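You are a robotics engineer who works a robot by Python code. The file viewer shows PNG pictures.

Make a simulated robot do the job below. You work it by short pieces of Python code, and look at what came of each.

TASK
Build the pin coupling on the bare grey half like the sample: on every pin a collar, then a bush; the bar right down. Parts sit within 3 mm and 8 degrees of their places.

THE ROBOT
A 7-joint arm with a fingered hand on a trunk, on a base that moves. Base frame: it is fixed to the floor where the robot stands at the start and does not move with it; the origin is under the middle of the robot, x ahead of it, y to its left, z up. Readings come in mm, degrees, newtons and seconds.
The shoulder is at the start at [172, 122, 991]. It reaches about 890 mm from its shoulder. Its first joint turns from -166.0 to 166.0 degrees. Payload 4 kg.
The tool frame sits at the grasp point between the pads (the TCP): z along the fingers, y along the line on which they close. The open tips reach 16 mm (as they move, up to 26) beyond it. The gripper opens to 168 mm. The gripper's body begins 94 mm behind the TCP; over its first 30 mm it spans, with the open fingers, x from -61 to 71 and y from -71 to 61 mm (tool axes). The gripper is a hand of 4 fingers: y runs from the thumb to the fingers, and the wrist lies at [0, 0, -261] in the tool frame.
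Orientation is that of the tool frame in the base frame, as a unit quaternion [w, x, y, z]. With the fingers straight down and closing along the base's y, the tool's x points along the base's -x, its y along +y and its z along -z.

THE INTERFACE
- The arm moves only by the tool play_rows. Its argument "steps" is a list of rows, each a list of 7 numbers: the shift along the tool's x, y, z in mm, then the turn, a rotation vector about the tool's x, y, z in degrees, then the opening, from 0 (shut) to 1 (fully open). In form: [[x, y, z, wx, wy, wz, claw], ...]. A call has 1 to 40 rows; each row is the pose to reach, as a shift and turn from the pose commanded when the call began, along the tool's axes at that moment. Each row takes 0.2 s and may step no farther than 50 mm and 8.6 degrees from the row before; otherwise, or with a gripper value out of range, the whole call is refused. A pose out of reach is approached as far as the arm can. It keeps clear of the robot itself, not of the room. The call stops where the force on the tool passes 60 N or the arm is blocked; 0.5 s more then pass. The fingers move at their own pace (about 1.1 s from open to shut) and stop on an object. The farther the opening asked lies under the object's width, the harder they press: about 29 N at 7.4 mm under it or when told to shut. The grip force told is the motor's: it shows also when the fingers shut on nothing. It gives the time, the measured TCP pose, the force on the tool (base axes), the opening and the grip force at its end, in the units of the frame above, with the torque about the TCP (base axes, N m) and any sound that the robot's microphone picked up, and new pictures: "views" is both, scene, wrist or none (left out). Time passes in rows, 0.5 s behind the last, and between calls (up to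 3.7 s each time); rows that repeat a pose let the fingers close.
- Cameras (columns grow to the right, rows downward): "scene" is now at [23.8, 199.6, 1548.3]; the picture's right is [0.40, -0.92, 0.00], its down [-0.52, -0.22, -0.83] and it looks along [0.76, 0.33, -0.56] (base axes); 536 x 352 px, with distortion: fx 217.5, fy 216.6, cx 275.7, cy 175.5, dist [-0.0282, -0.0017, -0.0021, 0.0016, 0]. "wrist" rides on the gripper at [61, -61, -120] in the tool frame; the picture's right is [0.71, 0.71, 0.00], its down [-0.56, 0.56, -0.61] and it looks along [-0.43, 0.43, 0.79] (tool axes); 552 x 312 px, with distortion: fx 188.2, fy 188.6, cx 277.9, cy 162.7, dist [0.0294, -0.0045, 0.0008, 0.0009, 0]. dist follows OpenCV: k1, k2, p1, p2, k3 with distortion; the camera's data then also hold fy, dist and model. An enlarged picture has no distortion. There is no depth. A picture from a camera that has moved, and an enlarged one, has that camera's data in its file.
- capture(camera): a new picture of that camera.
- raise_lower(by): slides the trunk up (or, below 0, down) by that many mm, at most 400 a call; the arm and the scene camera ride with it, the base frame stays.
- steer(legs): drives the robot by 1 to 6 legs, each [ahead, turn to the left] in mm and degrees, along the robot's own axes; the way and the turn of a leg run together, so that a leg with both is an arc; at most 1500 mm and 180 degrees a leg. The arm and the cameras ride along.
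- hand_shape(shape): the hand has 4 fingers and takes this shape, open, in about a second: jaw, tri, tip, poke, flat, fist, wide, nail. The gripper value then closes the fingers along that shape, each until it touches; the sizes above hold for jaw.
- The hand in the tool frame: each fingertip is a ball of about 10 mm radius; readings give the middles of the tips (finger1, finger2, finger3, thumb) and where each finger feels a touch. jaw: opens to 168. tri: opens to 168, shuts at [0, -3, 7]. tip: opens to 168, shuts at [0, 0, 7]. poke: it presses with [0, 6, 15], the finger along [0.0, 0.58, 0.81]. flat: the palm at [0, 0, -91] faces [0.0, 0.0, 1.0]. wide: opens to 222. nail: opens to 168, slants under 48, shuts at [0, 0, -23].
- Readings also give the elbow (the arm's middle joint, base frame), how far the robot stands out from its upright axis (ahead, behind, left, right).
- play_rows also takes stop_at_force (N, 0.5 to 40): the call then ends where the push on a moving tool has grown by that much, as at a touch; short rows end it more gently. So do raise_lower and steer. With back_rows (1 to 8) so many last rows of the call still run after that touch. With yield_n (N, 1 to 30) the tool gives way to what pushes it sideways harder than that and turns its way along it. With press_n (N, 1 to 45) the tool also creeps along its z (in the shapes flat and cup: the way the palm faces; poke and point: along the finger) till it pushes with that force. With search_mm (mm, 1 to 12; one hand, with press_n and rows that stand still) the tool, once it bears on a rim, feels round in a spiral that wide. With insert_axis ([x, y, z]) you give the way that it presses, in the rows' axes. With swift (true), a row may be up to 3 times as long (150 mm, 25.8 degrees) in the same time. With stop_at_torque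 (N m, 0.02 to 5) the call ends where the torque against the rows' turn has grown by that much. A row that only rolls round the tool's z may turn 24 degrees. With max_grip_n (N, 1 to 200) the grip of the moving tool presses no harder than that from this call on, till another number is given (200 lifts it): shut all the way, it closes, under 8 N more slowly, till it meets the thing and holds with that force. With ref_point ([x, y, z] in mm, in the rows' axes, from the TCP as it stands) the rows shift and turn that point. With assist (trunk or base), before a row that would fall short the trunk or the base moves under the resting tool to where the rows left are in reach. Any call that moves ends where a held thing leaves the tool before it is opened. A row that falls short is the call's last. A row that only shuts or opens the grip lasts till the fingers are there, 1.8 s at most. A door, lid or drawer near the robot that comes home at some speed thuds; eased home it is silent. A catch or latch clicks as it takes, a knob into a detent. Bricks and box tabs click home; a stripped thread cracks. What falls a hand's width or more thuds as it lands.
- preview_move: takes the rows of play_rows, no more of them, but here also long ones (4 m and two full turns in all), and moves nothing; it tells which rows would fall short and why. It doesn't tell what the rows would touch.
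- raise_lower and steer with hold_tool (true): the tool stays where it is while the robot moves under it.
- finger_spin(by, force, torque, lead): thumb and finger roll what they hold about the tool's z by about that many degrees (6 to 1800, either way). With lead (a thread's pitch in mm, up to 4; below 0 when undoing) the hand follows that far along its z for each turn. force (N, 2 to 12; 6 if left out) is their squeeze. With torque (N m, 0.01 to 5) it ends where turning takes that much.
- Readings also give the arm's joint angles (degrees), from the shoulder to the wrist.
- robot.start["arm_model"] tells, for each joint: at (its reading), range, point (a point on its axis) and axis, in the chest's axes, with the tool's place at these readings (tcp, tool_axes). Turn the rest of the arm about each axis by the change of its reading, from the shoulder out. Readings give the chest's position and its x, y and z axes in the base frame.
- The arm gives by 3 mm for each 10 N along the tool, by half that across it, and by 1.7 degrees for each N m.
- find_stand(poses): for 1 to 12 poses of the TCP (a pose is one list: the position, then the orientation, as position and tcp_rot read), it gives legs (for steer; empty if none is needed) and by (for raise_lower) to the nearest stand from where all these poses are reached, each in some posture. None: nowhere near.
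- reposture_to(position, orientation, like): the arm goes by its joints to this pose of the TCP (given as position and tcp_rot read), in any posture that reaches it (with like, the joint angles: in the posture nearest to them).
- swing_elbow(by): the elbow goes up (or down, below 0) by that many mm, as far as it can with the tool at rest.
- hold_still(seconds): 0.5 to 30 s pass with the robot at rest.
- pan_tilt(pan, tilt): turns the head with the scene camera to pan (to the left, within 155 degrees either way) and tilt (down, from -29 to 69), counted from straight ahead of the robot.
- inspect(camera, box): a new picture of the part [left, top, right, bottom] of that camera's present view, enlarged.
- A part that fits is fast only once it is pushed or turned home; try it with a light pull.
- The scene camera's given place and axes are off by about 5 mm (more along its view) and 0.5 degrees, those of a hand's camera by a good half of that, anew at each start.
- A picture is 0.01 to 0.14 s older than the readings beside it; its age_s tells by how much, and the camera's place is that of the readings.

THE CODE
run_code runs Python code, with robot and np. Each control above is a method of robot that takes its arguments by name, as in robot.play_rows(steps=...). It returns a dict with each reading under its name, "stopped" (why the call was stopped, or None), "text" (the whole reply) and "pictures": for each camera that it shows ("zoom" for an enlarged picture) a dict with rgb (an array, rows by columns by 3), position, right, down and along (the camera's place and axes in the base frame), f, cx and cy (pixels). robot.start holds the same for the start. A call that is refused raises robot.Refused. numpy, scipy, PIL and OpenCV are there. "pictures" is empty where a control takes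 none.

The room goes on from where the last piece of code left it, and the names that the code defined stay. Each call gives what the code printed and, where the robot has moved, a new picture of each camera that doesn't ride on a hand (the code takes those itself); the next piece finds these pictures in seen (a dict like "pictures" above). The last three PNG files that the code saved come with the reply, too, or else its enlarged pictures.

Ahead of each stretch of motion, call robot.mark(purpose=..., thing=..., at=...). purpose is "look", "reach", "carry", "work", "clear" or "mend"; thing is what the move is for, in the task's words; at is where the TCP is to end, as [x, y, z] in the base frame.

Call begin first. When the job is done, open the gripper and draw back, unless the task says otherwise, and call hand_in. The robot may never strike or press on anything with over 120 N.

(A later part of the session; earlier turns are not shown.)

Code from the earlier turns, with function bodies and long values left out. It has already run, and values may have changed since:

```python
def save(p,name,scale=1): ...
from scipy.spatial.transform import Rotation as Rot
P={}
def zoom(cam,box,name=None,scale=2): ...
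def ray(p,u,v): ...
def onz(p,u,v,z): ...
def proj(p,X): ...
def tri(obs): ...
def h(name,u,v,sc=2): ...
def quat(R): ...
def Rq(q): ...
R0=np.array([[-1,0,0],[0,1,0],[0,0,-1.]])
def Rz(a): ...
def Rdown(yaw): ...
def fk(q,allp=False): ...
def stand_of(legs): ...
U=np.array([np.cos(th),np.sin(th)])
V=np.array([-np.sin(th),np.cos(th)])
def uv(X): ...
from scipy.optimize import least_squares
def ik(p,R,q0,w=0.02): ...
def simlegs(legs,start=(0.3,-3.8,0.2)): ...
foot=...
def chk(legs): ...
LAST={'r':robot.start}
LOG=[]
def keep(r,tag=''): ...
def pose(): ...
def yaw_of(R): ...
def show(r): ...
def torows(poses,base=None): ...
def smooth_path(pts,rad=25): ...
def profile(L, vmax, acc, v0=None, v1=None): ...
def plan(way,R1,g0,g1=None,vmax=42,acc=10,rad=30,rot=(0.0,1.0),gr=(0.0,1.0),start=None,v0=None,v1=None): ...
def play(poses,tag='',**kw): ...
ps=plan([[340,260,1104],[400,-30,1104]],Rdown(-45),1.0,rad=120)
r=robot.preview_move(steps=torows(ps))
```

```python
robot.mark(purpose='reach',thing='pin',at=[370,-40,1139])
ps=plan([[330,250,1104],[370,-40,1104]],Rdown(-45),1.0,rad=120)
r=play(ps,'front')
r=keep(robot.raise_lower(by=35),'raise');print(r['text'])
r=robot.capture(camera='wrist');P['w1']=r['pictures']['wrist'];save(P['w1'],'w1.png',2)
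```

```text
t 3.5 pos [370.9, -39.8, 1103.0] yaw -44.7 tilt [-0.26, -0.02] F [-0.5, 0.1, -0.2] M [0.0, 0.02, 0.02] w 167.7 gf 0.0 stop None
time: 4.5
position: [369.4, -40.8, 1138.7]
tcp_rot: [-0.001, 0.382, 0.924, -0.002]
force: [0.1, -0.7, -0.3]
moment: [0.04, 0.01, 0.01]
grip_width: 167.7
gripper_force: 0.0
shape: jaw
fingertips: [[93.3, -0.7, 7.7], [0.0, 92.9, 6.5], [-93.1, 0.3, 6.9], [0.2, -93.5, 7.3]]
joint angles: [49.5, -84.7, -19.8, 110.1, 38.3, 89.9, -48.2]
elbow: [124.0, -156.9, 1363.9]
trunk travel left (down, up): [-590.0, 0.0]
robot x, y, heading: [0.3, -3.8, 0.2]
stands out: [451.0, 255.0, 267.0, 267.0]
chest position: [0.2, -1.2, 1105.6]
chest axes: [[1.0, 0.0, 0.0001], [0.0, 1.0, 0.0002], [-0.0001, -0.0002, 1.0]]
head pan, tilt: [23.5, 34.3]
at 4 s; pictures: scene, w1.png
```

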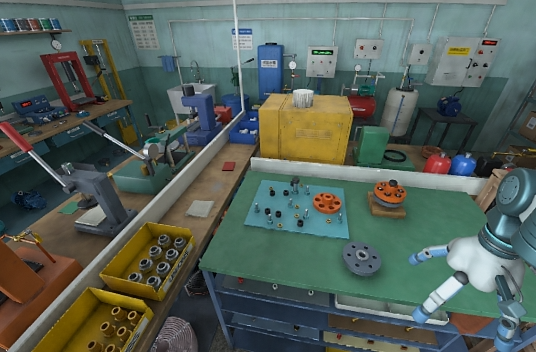

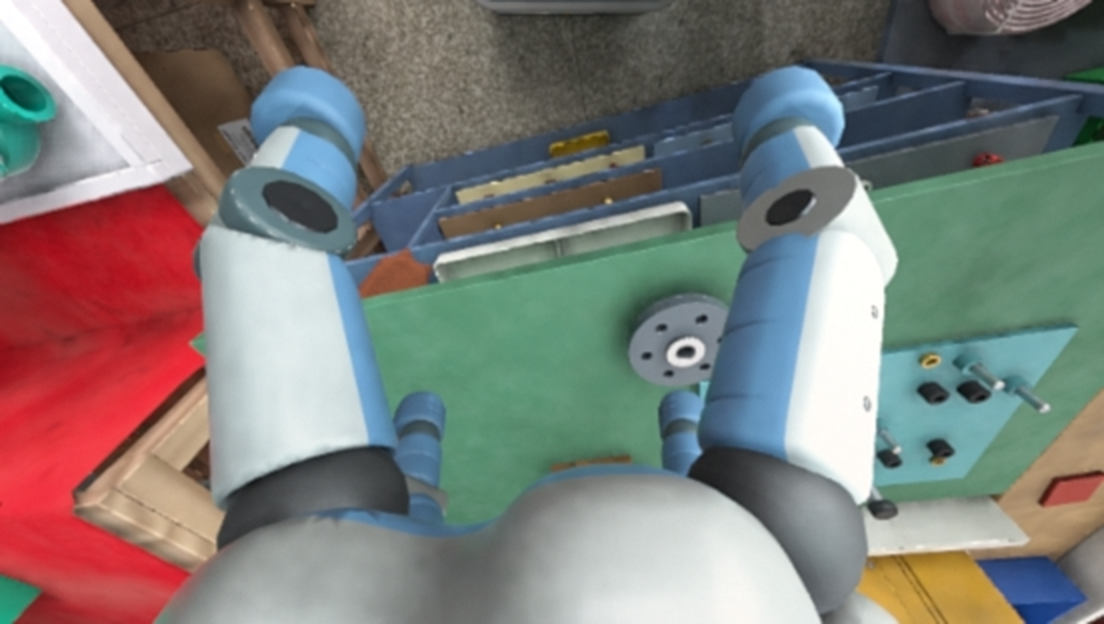

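```python
p=zoom('wrist',[170,10,400,150],'w1a',2)
p=zoom('scene',[190,255,340,352],'s1a',2)
p=zoom('scene',[330,230,400,285],'s1g',2)
```

```text
at 4 s; pictures: w1a.png, s1a.png, s1g.png
```

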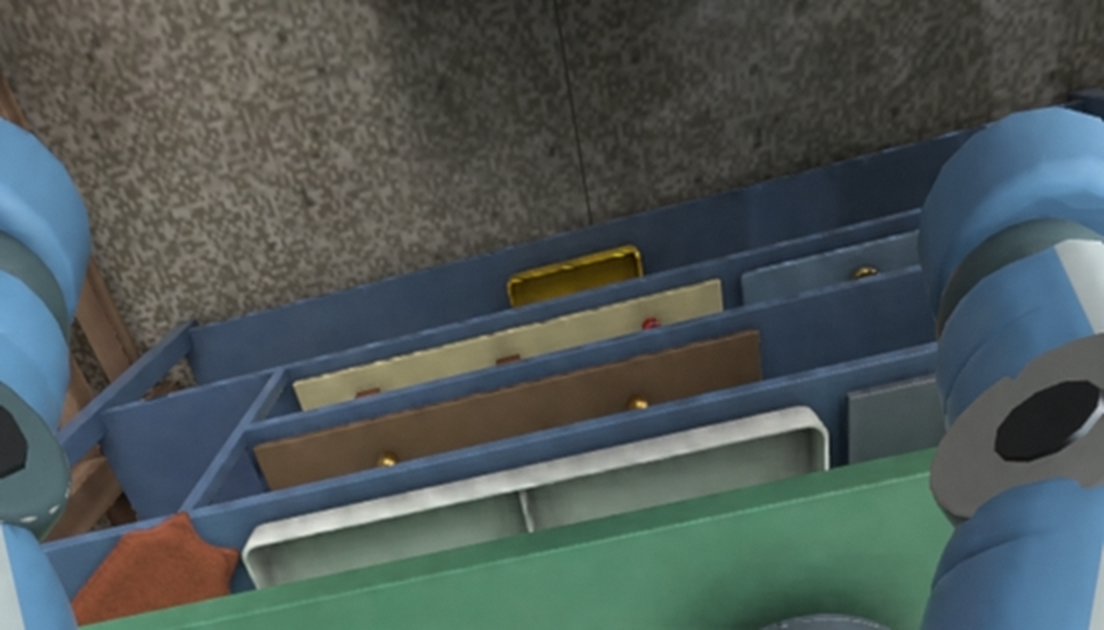

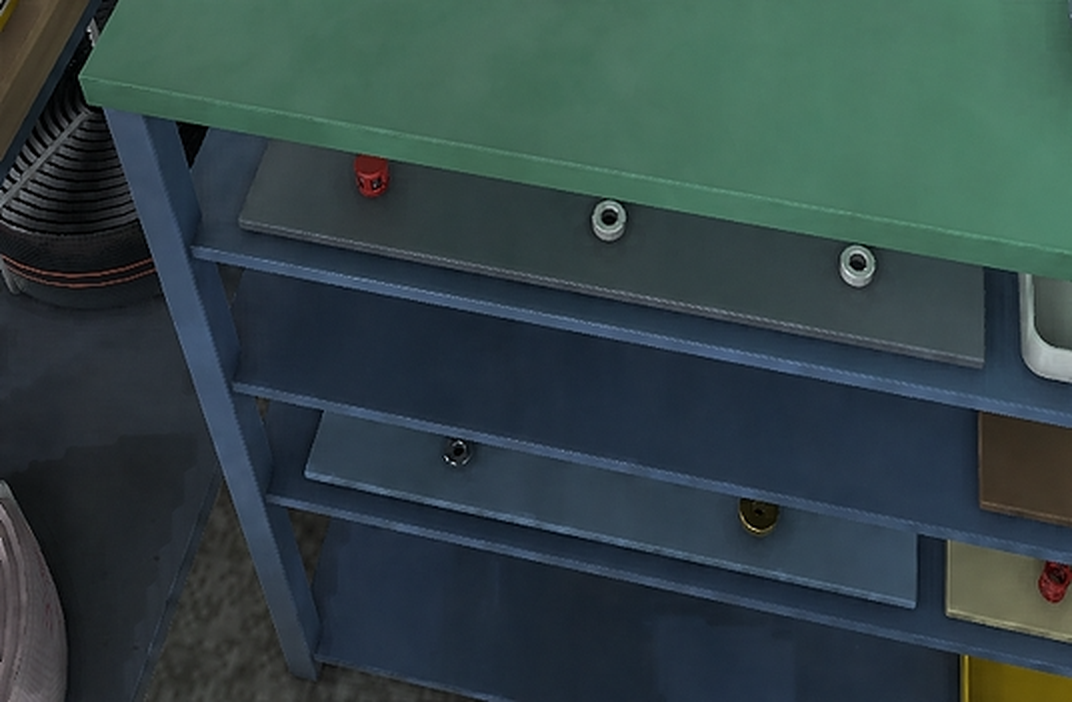

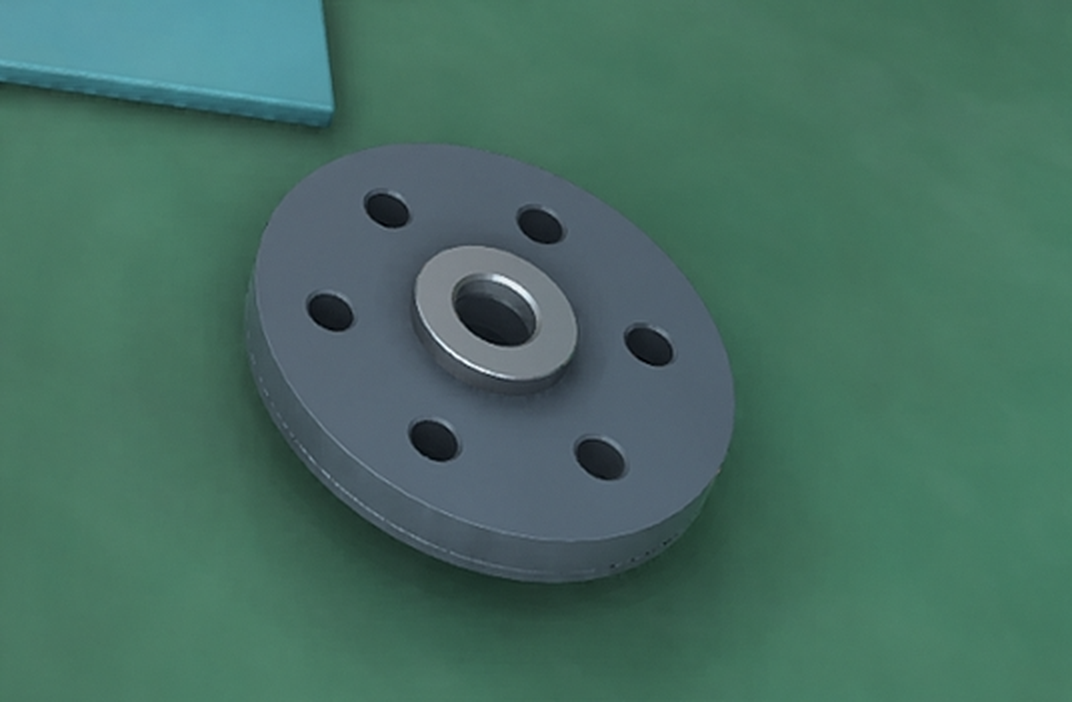

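```python
p=zoom('wrist',[300,140,392,196],'w1g',2)
p=zoom('wrist',[430,155,552,265],'w1m',2)
p=zoom('wrist',[390,10,552,110],'w1b',2)
```

```text
at 4 s; pictures: w1g.png, w1m.png, w1b.png
```

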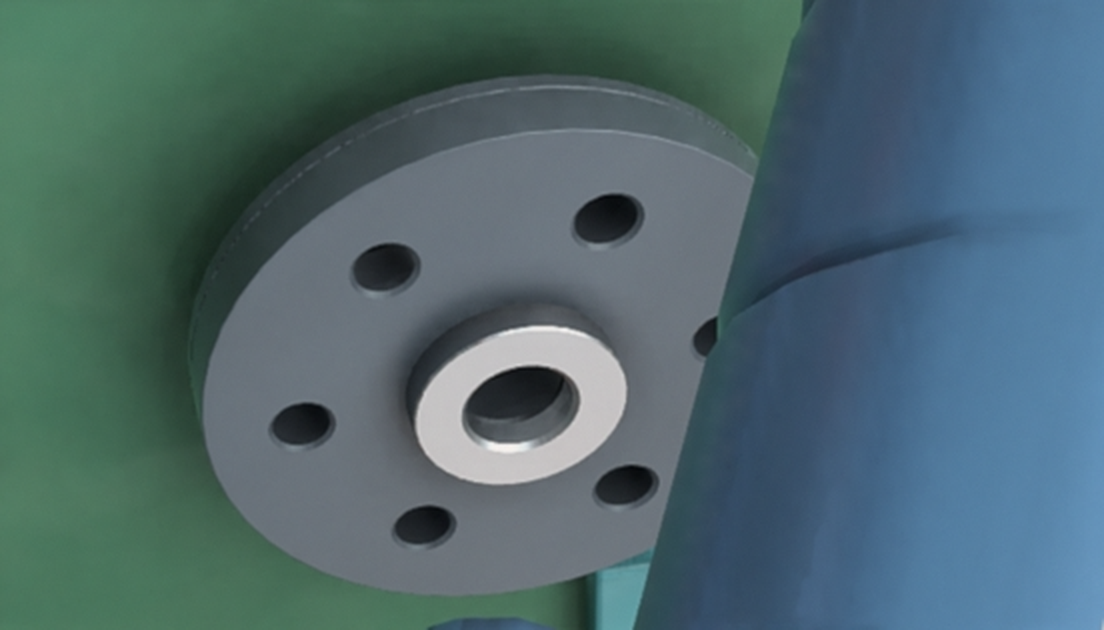

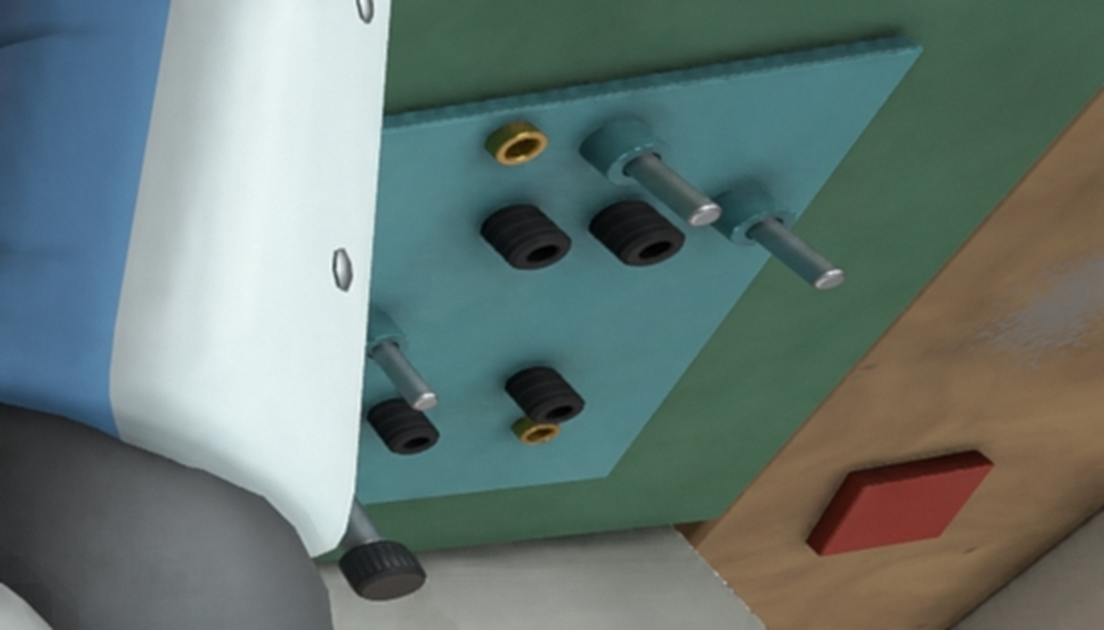

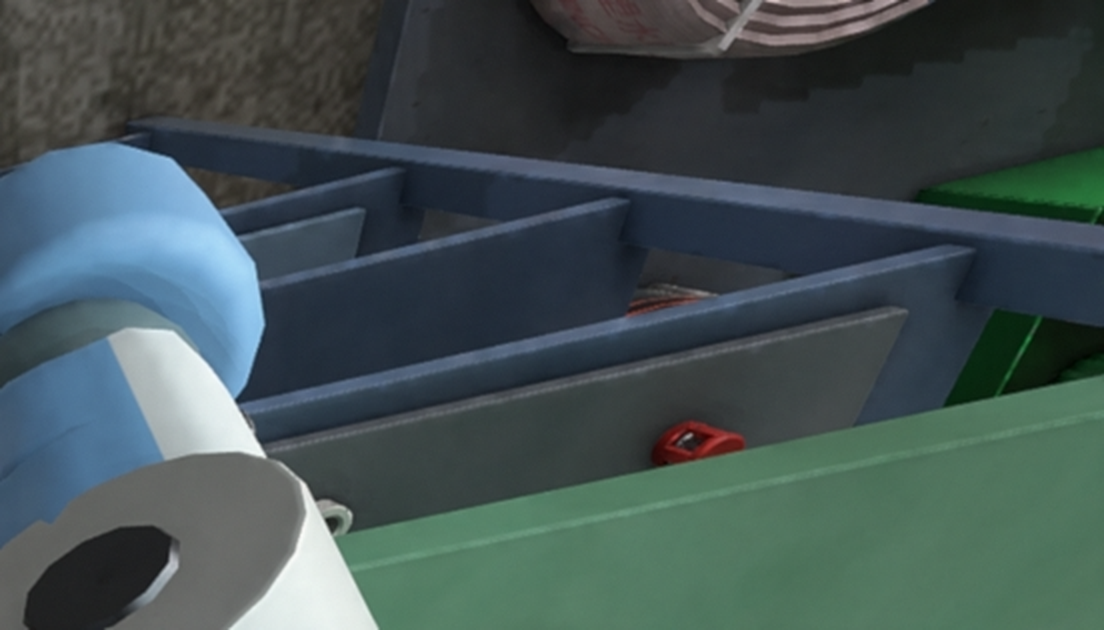

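```python
def T(*o):
    X,e=tri([h(*a) for a in o]);return X,uv(X),e
print('shelf1',T(('s1a',193,249),('w1b',975,252),('w0c',645,458)))
print('shelf2',T(('s1a',234,383),('w1b',629,203),('w0c',640,392)))
print('shelf3',T(('s1a',267,494),('w1b',405,171),('w0d',680,606)))
print('shelf4',T(('s1a',316,655),('w1b',148,137),('w0d',667,494)))
print('foot',T(('s1a',315,680),('w1b',128,124),('w0d',670,488)))
print('bench corner',T(('s1a',80,77),('w0c',680,568)))
for nm,o in dict(h1=[('s1g',387,208),('w1g',626,487),('w0a',528,479)],h2=[('s1g',540,224),('w1g',424,527),('w0a',327,420)],h3=[('s1g',649,344),('w1g',302,426),('w0a',183,286)],h4=[('s1g',601,458),('w1g',386,269),('w0a',260,208)],h5=[('s1g',434,439),('w1g',608,221),('w0a',487,279)]).items():
    print(nm,T(*o),T(*o[1:]))
print('p1',T(('s0b',308,349),('w1m',829,279)))
print('p2',T(('s0b',453,468),('w1m',705,214)))
print('p3',T(('s0b',686,301),('w1m',425,401)))
print('c1',T(('s0b',468,187),('w1m',539,433)))
print('c2',T(('s0b',566,583),('w1m',521,147)))
print('matNL',T(('s0b',167,577),('w1m',921,47)))
print('matFL',T(('s0b',368,102),('w1m',609,477)))
print('bar',T(('s0b',738,89),('w1m',390,581)))
```

```text
shelf1 (array([355.2, 616.8, 692. ]), array([485.7, 520.3, 692. ]), [5.7, 3.45, 2.29])
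shelf2 (array([356.4, 617.9, 522.3]), array([487.2, 521. , 522.3]), [6.88, 2.51, 4.59])
shelf3 (array([356.5, 619.1, 348.1]), array([487.5, 522.2, 348.1]), [6.24, 3.24, 3.05])
shelf4 (array([357.4, 614.8,  38.9]), array([487.4, 517.7,  38.9]), [8.89, 4.6, 5.55])
foot (array([353.4, 618.7,  -1.8]), array([484.4, 522.5,  -1.8]), [11.29, 1.6, 9.86])
bench corner (array([334.2, 637.3, 875.3]), array([469.9, 545. , 875.3]), [2.38, 2.38])
h1 (array([605. , 142. , 924.7]), array([621.5,   1.2, 924.7]), [4.89, 2.09, 4.28]) (array([610.7, 143.4, 923.1]), array([627.3,   1.2, 923.1]), [1.57, 1.57])
h2 (array([616.9, 100.1, 924.9]), array([623.6, -42.3, 924.9]), [4.95, 2.12, 4.2]) (array([622.9, 101.2, 923.1]), array([629.7, -42.6, 923.1]), [1.38, 1.38])
h3 (array([587. ,  68.6, 924.8]), array([587.3, -66.2, 924.8]), [5.14, 2.1, 4.21]) (array([592.6,  69.4, 923.2]), array([592.9, -66.7, 923.2]), [1.37, 1.37])
h4 (array([544.7,  78.9, 924.5]), array([548.5, -46.6, 924.5]), [5.47, 2.14, 4.3]) (array([549.8,  80. , 923.1]), array([553.6, -46.7, 923.1]), [1.34, 1.34])
h5 (array([533.1, 120.8, 923.7]), array([546.6,  -3.1, 923.7]), [5.32, 2.21, 4.09]) (array([537.9, 122. , 922.5]), array([551.6,  -3.1, 922.5]), [1.27, 1.27])
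p1 (array([662.6, 569.7, 934.2]), array([774.5, 404.7, 934.2]), [1.85, 1.85])
p2 (array([621.3, 485.5, 934.9]), array([715.2, 332. , 934.9]), [1.71, 1.71])
p3 (array([750.6, 437.7, 936.6]), array([830.3, 256.2, 936.6]), [1.84, 1.84])
c1 (array([838.6, 578.2, 896.4]), array([947.8, 373.1, 896.4]), [2.25, 2.25])
c2 (array([619.1, 437. , 895.8]), array([702. , 285.4, 895.8]), [2.31, 2.31])
matNL (array([570. , 586. , 885.1]), array([687.9, 441.5, 885.1]), [2.73, 2.73])
matFL (array([893.6, 658.9, 889.9]), array([1019.7,  439.2,  889.9]), [2.6, 2.6])
bar (array([859.4, 454.4, 971.5]), array([940.1, 247.8, 971.5]), [1.28, 1.28])
at 4 s; pictures: none, as the robot has not moved
```

```python
print(uv(onz(*h('w1a',186,322),0)),uv(onz(*h('w1a',193,327),39)),uv(onz(*h('w1a',980,128),39)))
print([uv(onz(*h(*a),878)) for a in [('w1a',160,629),('w1a',930,470),('w1b',352,570),('w1b',1100,408)]])
def f(x):
    o=simlegs([[0,72],[x[0],0],[x[1],13.1-72.2]]);return [o[-1,:2]@U-178,o[-1,:2]@V-200]
x=least_squares(f,[140,140]).x;print(x)
legs=[[0,72],[float(round(x[0])),0],[float(round(x[1])),-59.1]];chk(legs)
```

```text
[ 488.5 -637.1    0. ] [ 489.8 -614.3   39. ] [490.5 403.2  39. ]
[array([ 475.3, -350. ,  878. ]), array([473.5,  44.1, 878. ]), array([475., 173., 878.]), array([471.5, 375. , 878. ])]
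[180.9 103. ]
[[0, 72], [181.0, 0], [103.0, -59.1]] end 178.06683481678604 200.11761444169605 13.099999999999945 max u,v 441.61086864425016 485.1541233160374 hand u min -226.41534071915675 v max 564.1625606803397
at 4 s; pictures: none, as the robot has not moved
```

```python
xy=(178+370)*U+(200-40)*V
robot.mark(purpose='reach',thing='pin',at=[float(xy[0]),float(xy[1]),1139])
r=keep(robot.steer(legs=legs),'drive');print(r['text'])
b=r['robot x, y, heading'];print(b[:2]@U,b[:2]@V)
r=robot.capture(camera='wrist');P['w2']=r['pictures']['wrist'];save(P['w2'],'w2.png',2)
```

```text
time: 11.9
position: [491.3, 287.6, 1139.0]
tcp_rot: [0.0, 0.267, 0.964, -0.001]
force: [-0.5, 0.5, -0.3]
moment: [-0.01, 0.02, 0.0]
grip_width: 167.7
gripper_force: 0.0
shape: jaw
fingertips: [[93.3, -0.7, 7.7], [0.0, 92.9, 6.5], [-93.1, 0.3, 6.9], [0.2, -93.5, 7.3]]
joint angles: [50.0, -85.2, -19.5, 109.8, 38.2, 89.9, -48.2]
elbow: [277.5, 116.2, 1366.9]
trunk travel left (down, up): [-590.0, 0.0]
robot x, y, heading: [120.0, 237.0, 13.7]
stands out: [451.0, 263.0, 267.0, 267.0]
chest position: [121.5, 238.7, 1106.2]
chest axes: [[0.9711, 0.2386, 0.0], [-0.2386, 0.9711, 0.0001], [0.0, -0.0001, 1.0]]
head pan, tilt: [23.5, 34.3]
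170.59347593602084 203.63414735271263
at 12 s; pictures: scene, w2.png
```

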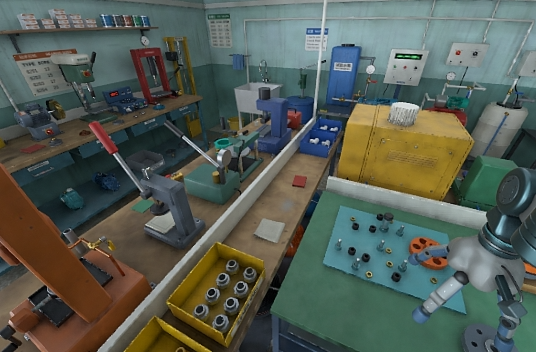

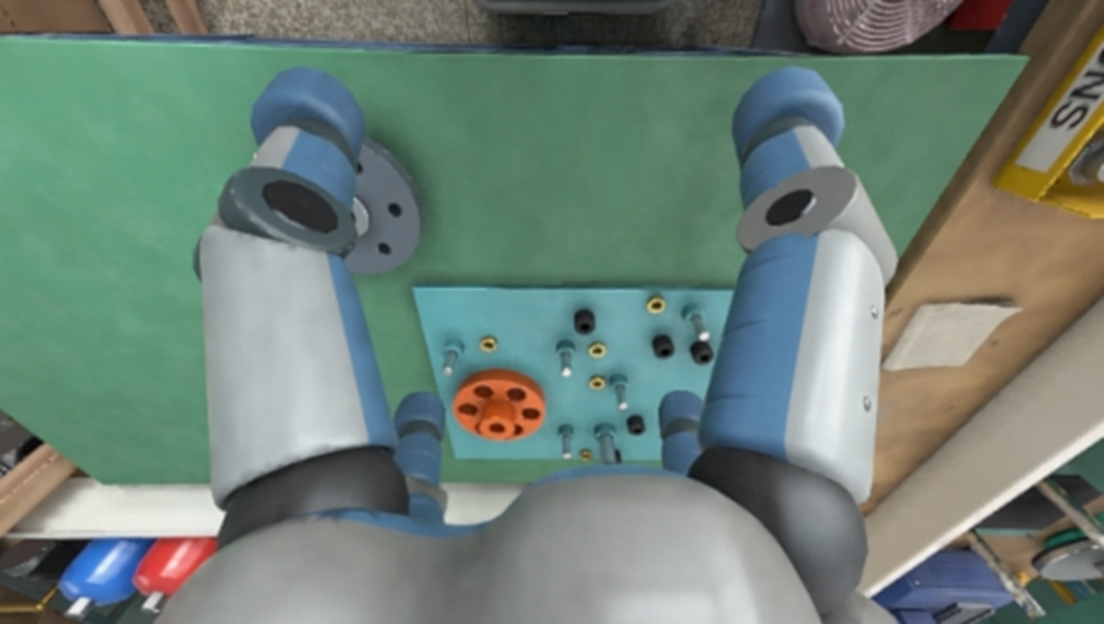

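```python
p=zoom('wrist',[200,0,380,50],'w2a',2)
p=zoom('wrist',[200,138,310,238],'w2r',2)
p=zoom('wrist',[270,138,372,238],'w2l',2)
p=zoom('wrist',[160,60,252,145],None);P['w2g']=p
p=zoom('scene',[320,200,410,290],None);P['s2l']=p
```

```text
at 12 s; pictures: w2a.png, w2r.png, w2l.png
```

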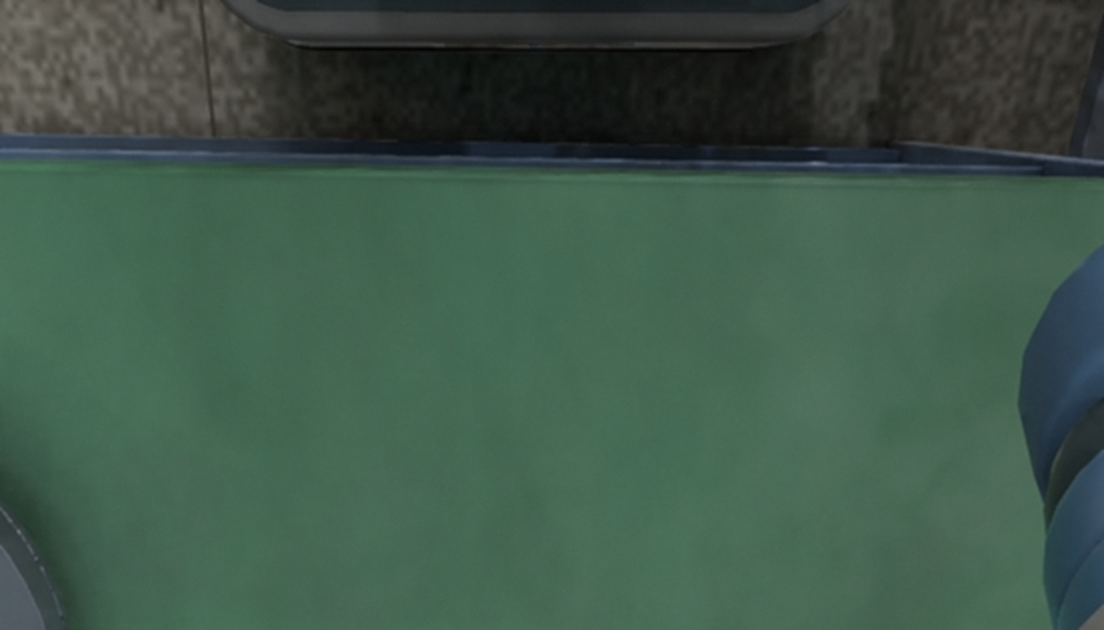

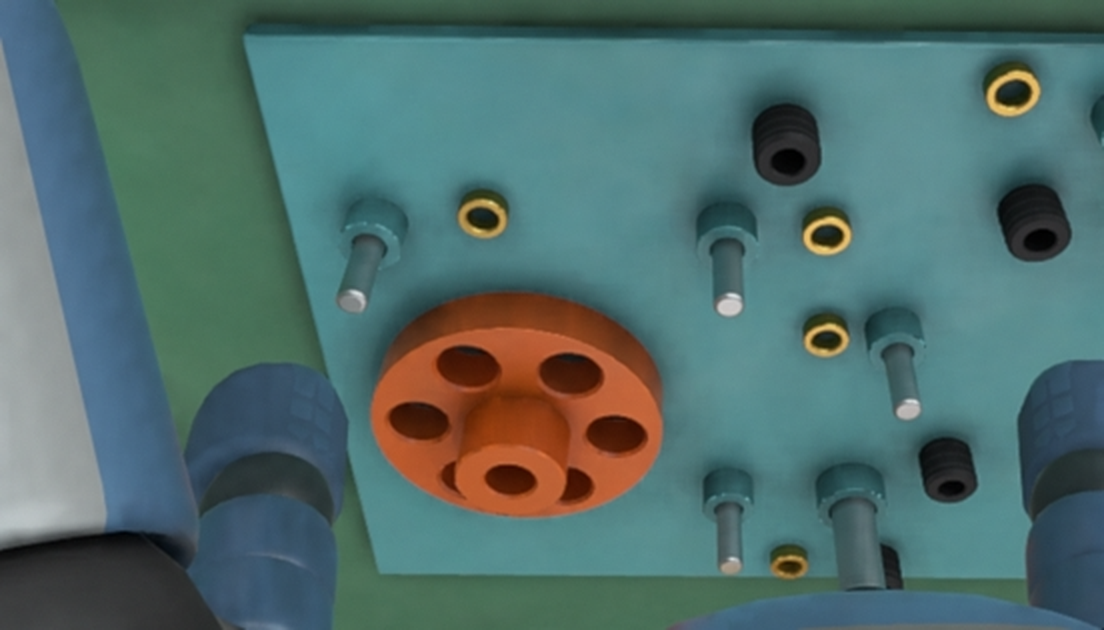

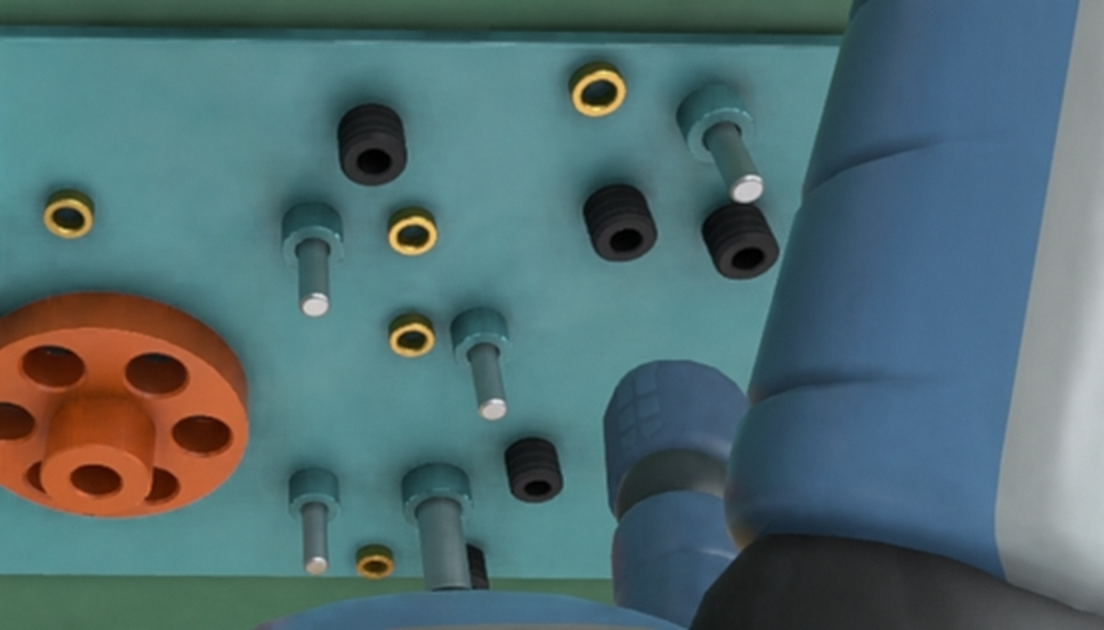

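```python
for z in (39,100,270):
    print(z,[uv(onz(*h('w2a',a,b),z)) for a,b in [(300,48),(760,48),(300,136),(760,144),(900,143)]])
print('p4',T(('s0b',857,414),('w2r',729,305)))
print('p5',T(('s0b',868,168),('w2r',730,566)))
print('p6',T(('s0a',761,440),('w2r',351,301),('w0b',408,370)))
print('c5',T(('s0b',798,157),('w2r',789,566)))
print('p3',T(('w1m',425,401),('w2r',907,409)))
print('p2',T(('w1m',705,214),('w2l',746,188)))
print('c2',T(('w1m',521,147),('w2l',599,93)))
save(P['w2g'],'w2g.png',2);save(P['s2l'],'s2l.png',2)
```

```text
39 [array([429.9,  20.7,  39. ]), array([424.2, 392.6,  39. ]), array([487.2,  16.2,  39. ]), array([486.7, 402.7,  39. ]), array([484.3, 520.2,  39. ])]
100 [array([431.3,  28.1, 100. ]), array([425.9, 381.4, 100. ]), array([485.8,  23.9, 100. ]), array([485.3, 391. , 100. ]), array([482.9, 502.6, 100. ])]
270 [array([435.1,  48.8, 270. ]), array([430.5, 350.2, 270. ]), array([481.6,  45.1, 270. ]), array([481.2, 358.4, 270. ]), array([479.2, 453.7, 270. ])]
p4 (array([736.7, 360.6, 912.7]), array([799.3, 184.3, 912.7]), [2.87, 2.87])
p5 (array([ 768.3,  370.7, 1011.5]), array([ 832.3,  186.9, 1011.5]), [1.22, 1.22])
p6 (array([737.6, 217. , 943.1]), array([767.6,  44.1, 943.1]), [5.49, 3.26, 2.28])
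c5 (array([852.1, 421.9, 948.9]), array([925.5, 217.8, 948.9]), [2.01, 2.01])
p3 (array([759.3, 445.1, 932.8]), array([840.4, 261.4, 932.8]), [0.01, 0.01])
p2 (array([626.3, 491.2, 932.5]), array([721.3, 336.4, 932.5]), [0.01, 0.01])
c2 (array([625.1, 443.6, 892.3]), array([709.3, 290.4, 892.3]), [0.31, 0.31])
at 12 s; pictures: w2g.png, s2l.png
```

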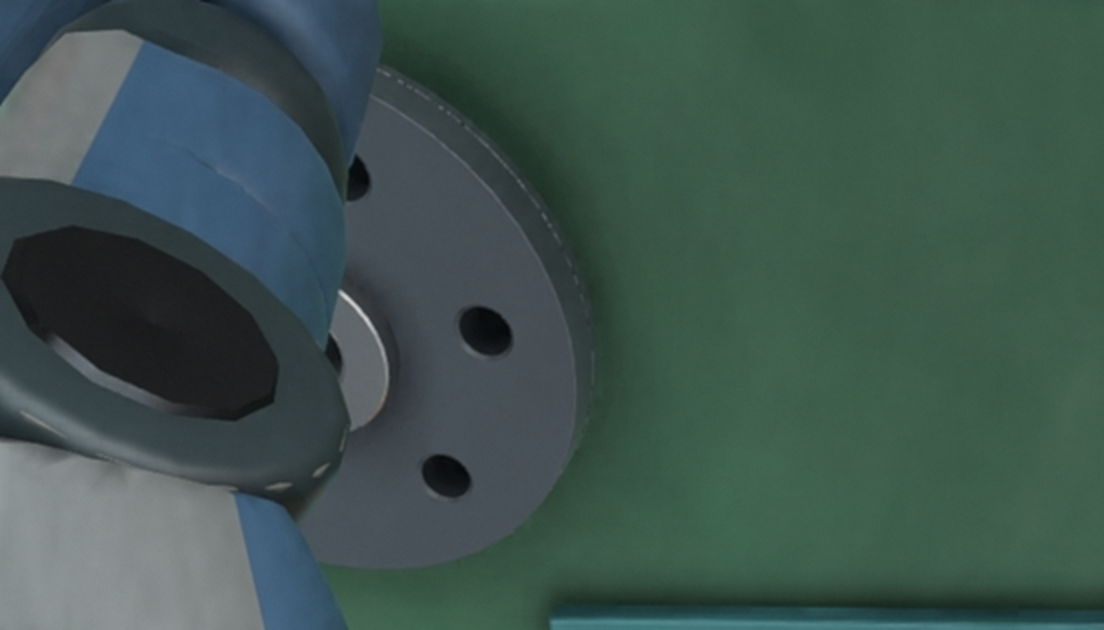

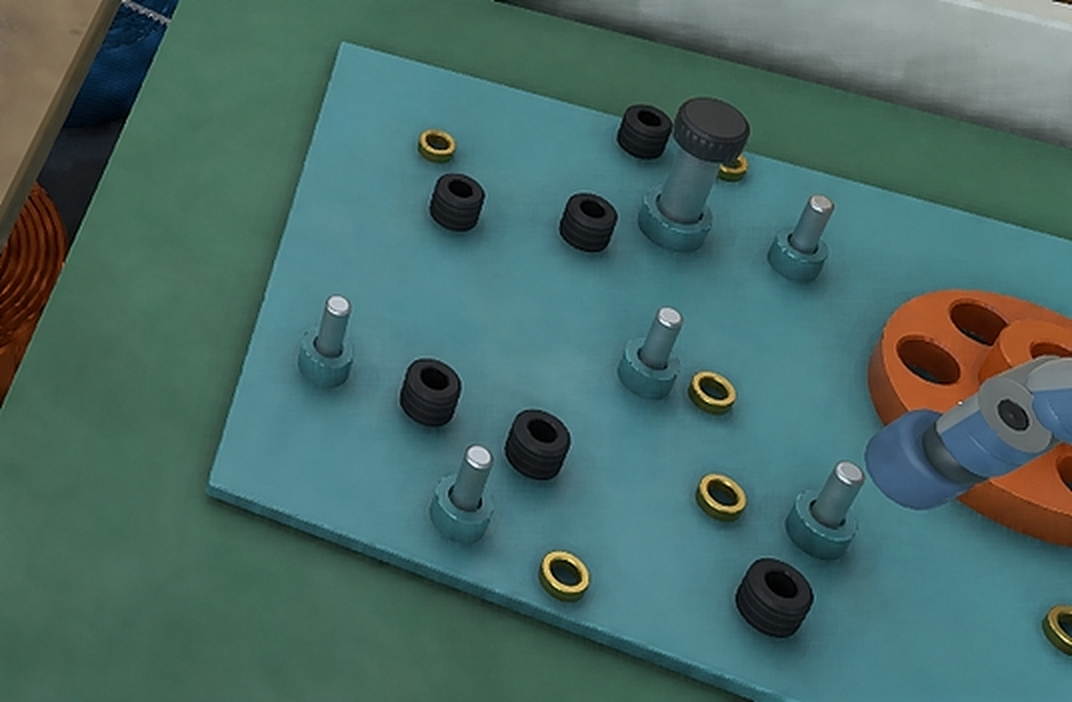

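```python
p0,_=pose()
robot.mark(purpose='reach',thing='pin',at=[float(p0[0]+47),float(p0[1]+11),1139])
r=keep(robot.steer(legs=[[48,-0.6]]),'drive2');show(r)
b=r['robot x, y, heading'];print(b,b[:2]@U,b[:2]@V)
p0,_=pose()
robot.mark(purpose='look',thing='bare grey half',at=[float(x) for x in p0])
r=keep(robot.pan_tilt(pan=-22,tilt=47),'pan');print(r['text'])
P['s3']=r['pictures']['scene'];print({k:v for k,v in P['s3'].items() if k!='rgb'})
r=robot.capture(camera='wrist');P['w3']=r['pictures']['wrist'];save(P['w3'],'w3.png',2)
```

```text
t 13.2 pos [538.3, 295.5, 1137.4] yaw -31.6 tilt [-0.17, -0.19] F [0.0, 0.4, -0.5] M [0.0, 0.01, -0.01] w 167.7 gf 0.0 stop None
[172.7, 253.8, 13.2] 225.729751376566 208.05241970107846
time: 14.8
position: [538.6, 295.4, 1137.3]
tcp_rot: [-0.001, 0.273, 0.962, -0.002]
force: [-0.3, 0.1, -0.3]
moment: [0.0, 0.03, 0.0]
grip_width: 167.7
gripper_force: 0.1
shape: jaw
fingertips: [[93.3, -0.7, 7.7], [0.0, 92.9, 6.5], [-93.1, 0.3, 6.9], [0.2, -93.5, 7.3]]
joint angles: [50.0, -85.2, -19.5, 109.8, 38.2, 89.9, -48.1]
elbow: [329.0, 123.0, 1365.4]
trunk travel left (down, up): [-590.0, 0.0]
robot x, y, heading: [172.6, 253.8, 13.2]
stands out: [451.0, 263.0, 267.0, 267.0]
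chest position: [169.2, 250.5, 1104.2]
chest axes: [[0.9736, 0.2284, 0.0], [-0.2284, 0.9736, 0.0], [0.0, 0.0, 1.0]]
head pan, tilt: [-21.9, 47.1]
{'position': array([ 154.7,  382.9, 1563.8]), 'right': array([-0.2, -1. ,  0. ]), 'down': array([-0.7,  0.1, -0.7]), 'along': array([ 0.7, -0.1, -0.7]), 'f': 217.5, 'cx': 275.7, 'cy': 175.5, 'fy': 216.6, 'dist': array([-0., -0., -0.,  0.,  0.]), 'model': 'radial', 'age_s': 0.04}
at 15 s; pictures: scene, w3.png
```

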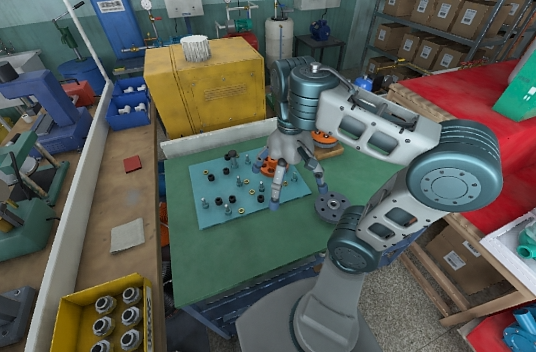

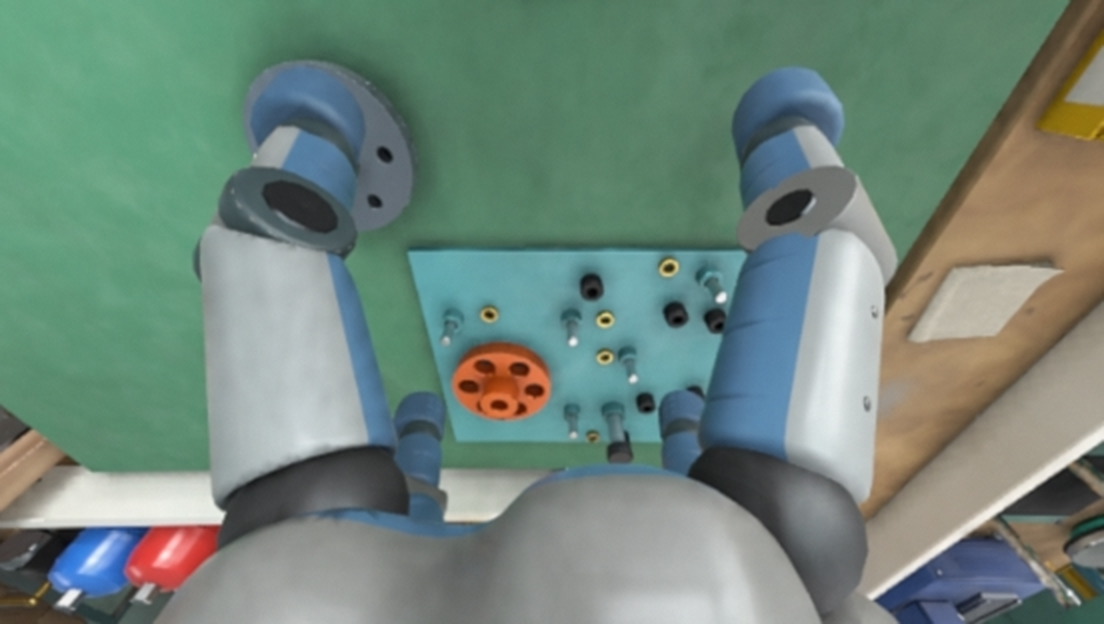

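```python
p=zoom('wrist',[200,118,372,238],None);P['w3m']=p;save(p,'w3m.png',3)
p=zoom('scene',[185,148,285,230],None);P['s3m']=p;save(p,'s3m.png',3)
p=zoom('scene',[290,178,379,236],None);P['s3g']=p;save(p,'s3g.png',2)
p=zoom('wrist',[160,55,252,130],None);P['w3g']=p
```

```text
at 15 s; pictures: w3m.png, s3m.png, s3g.png
```

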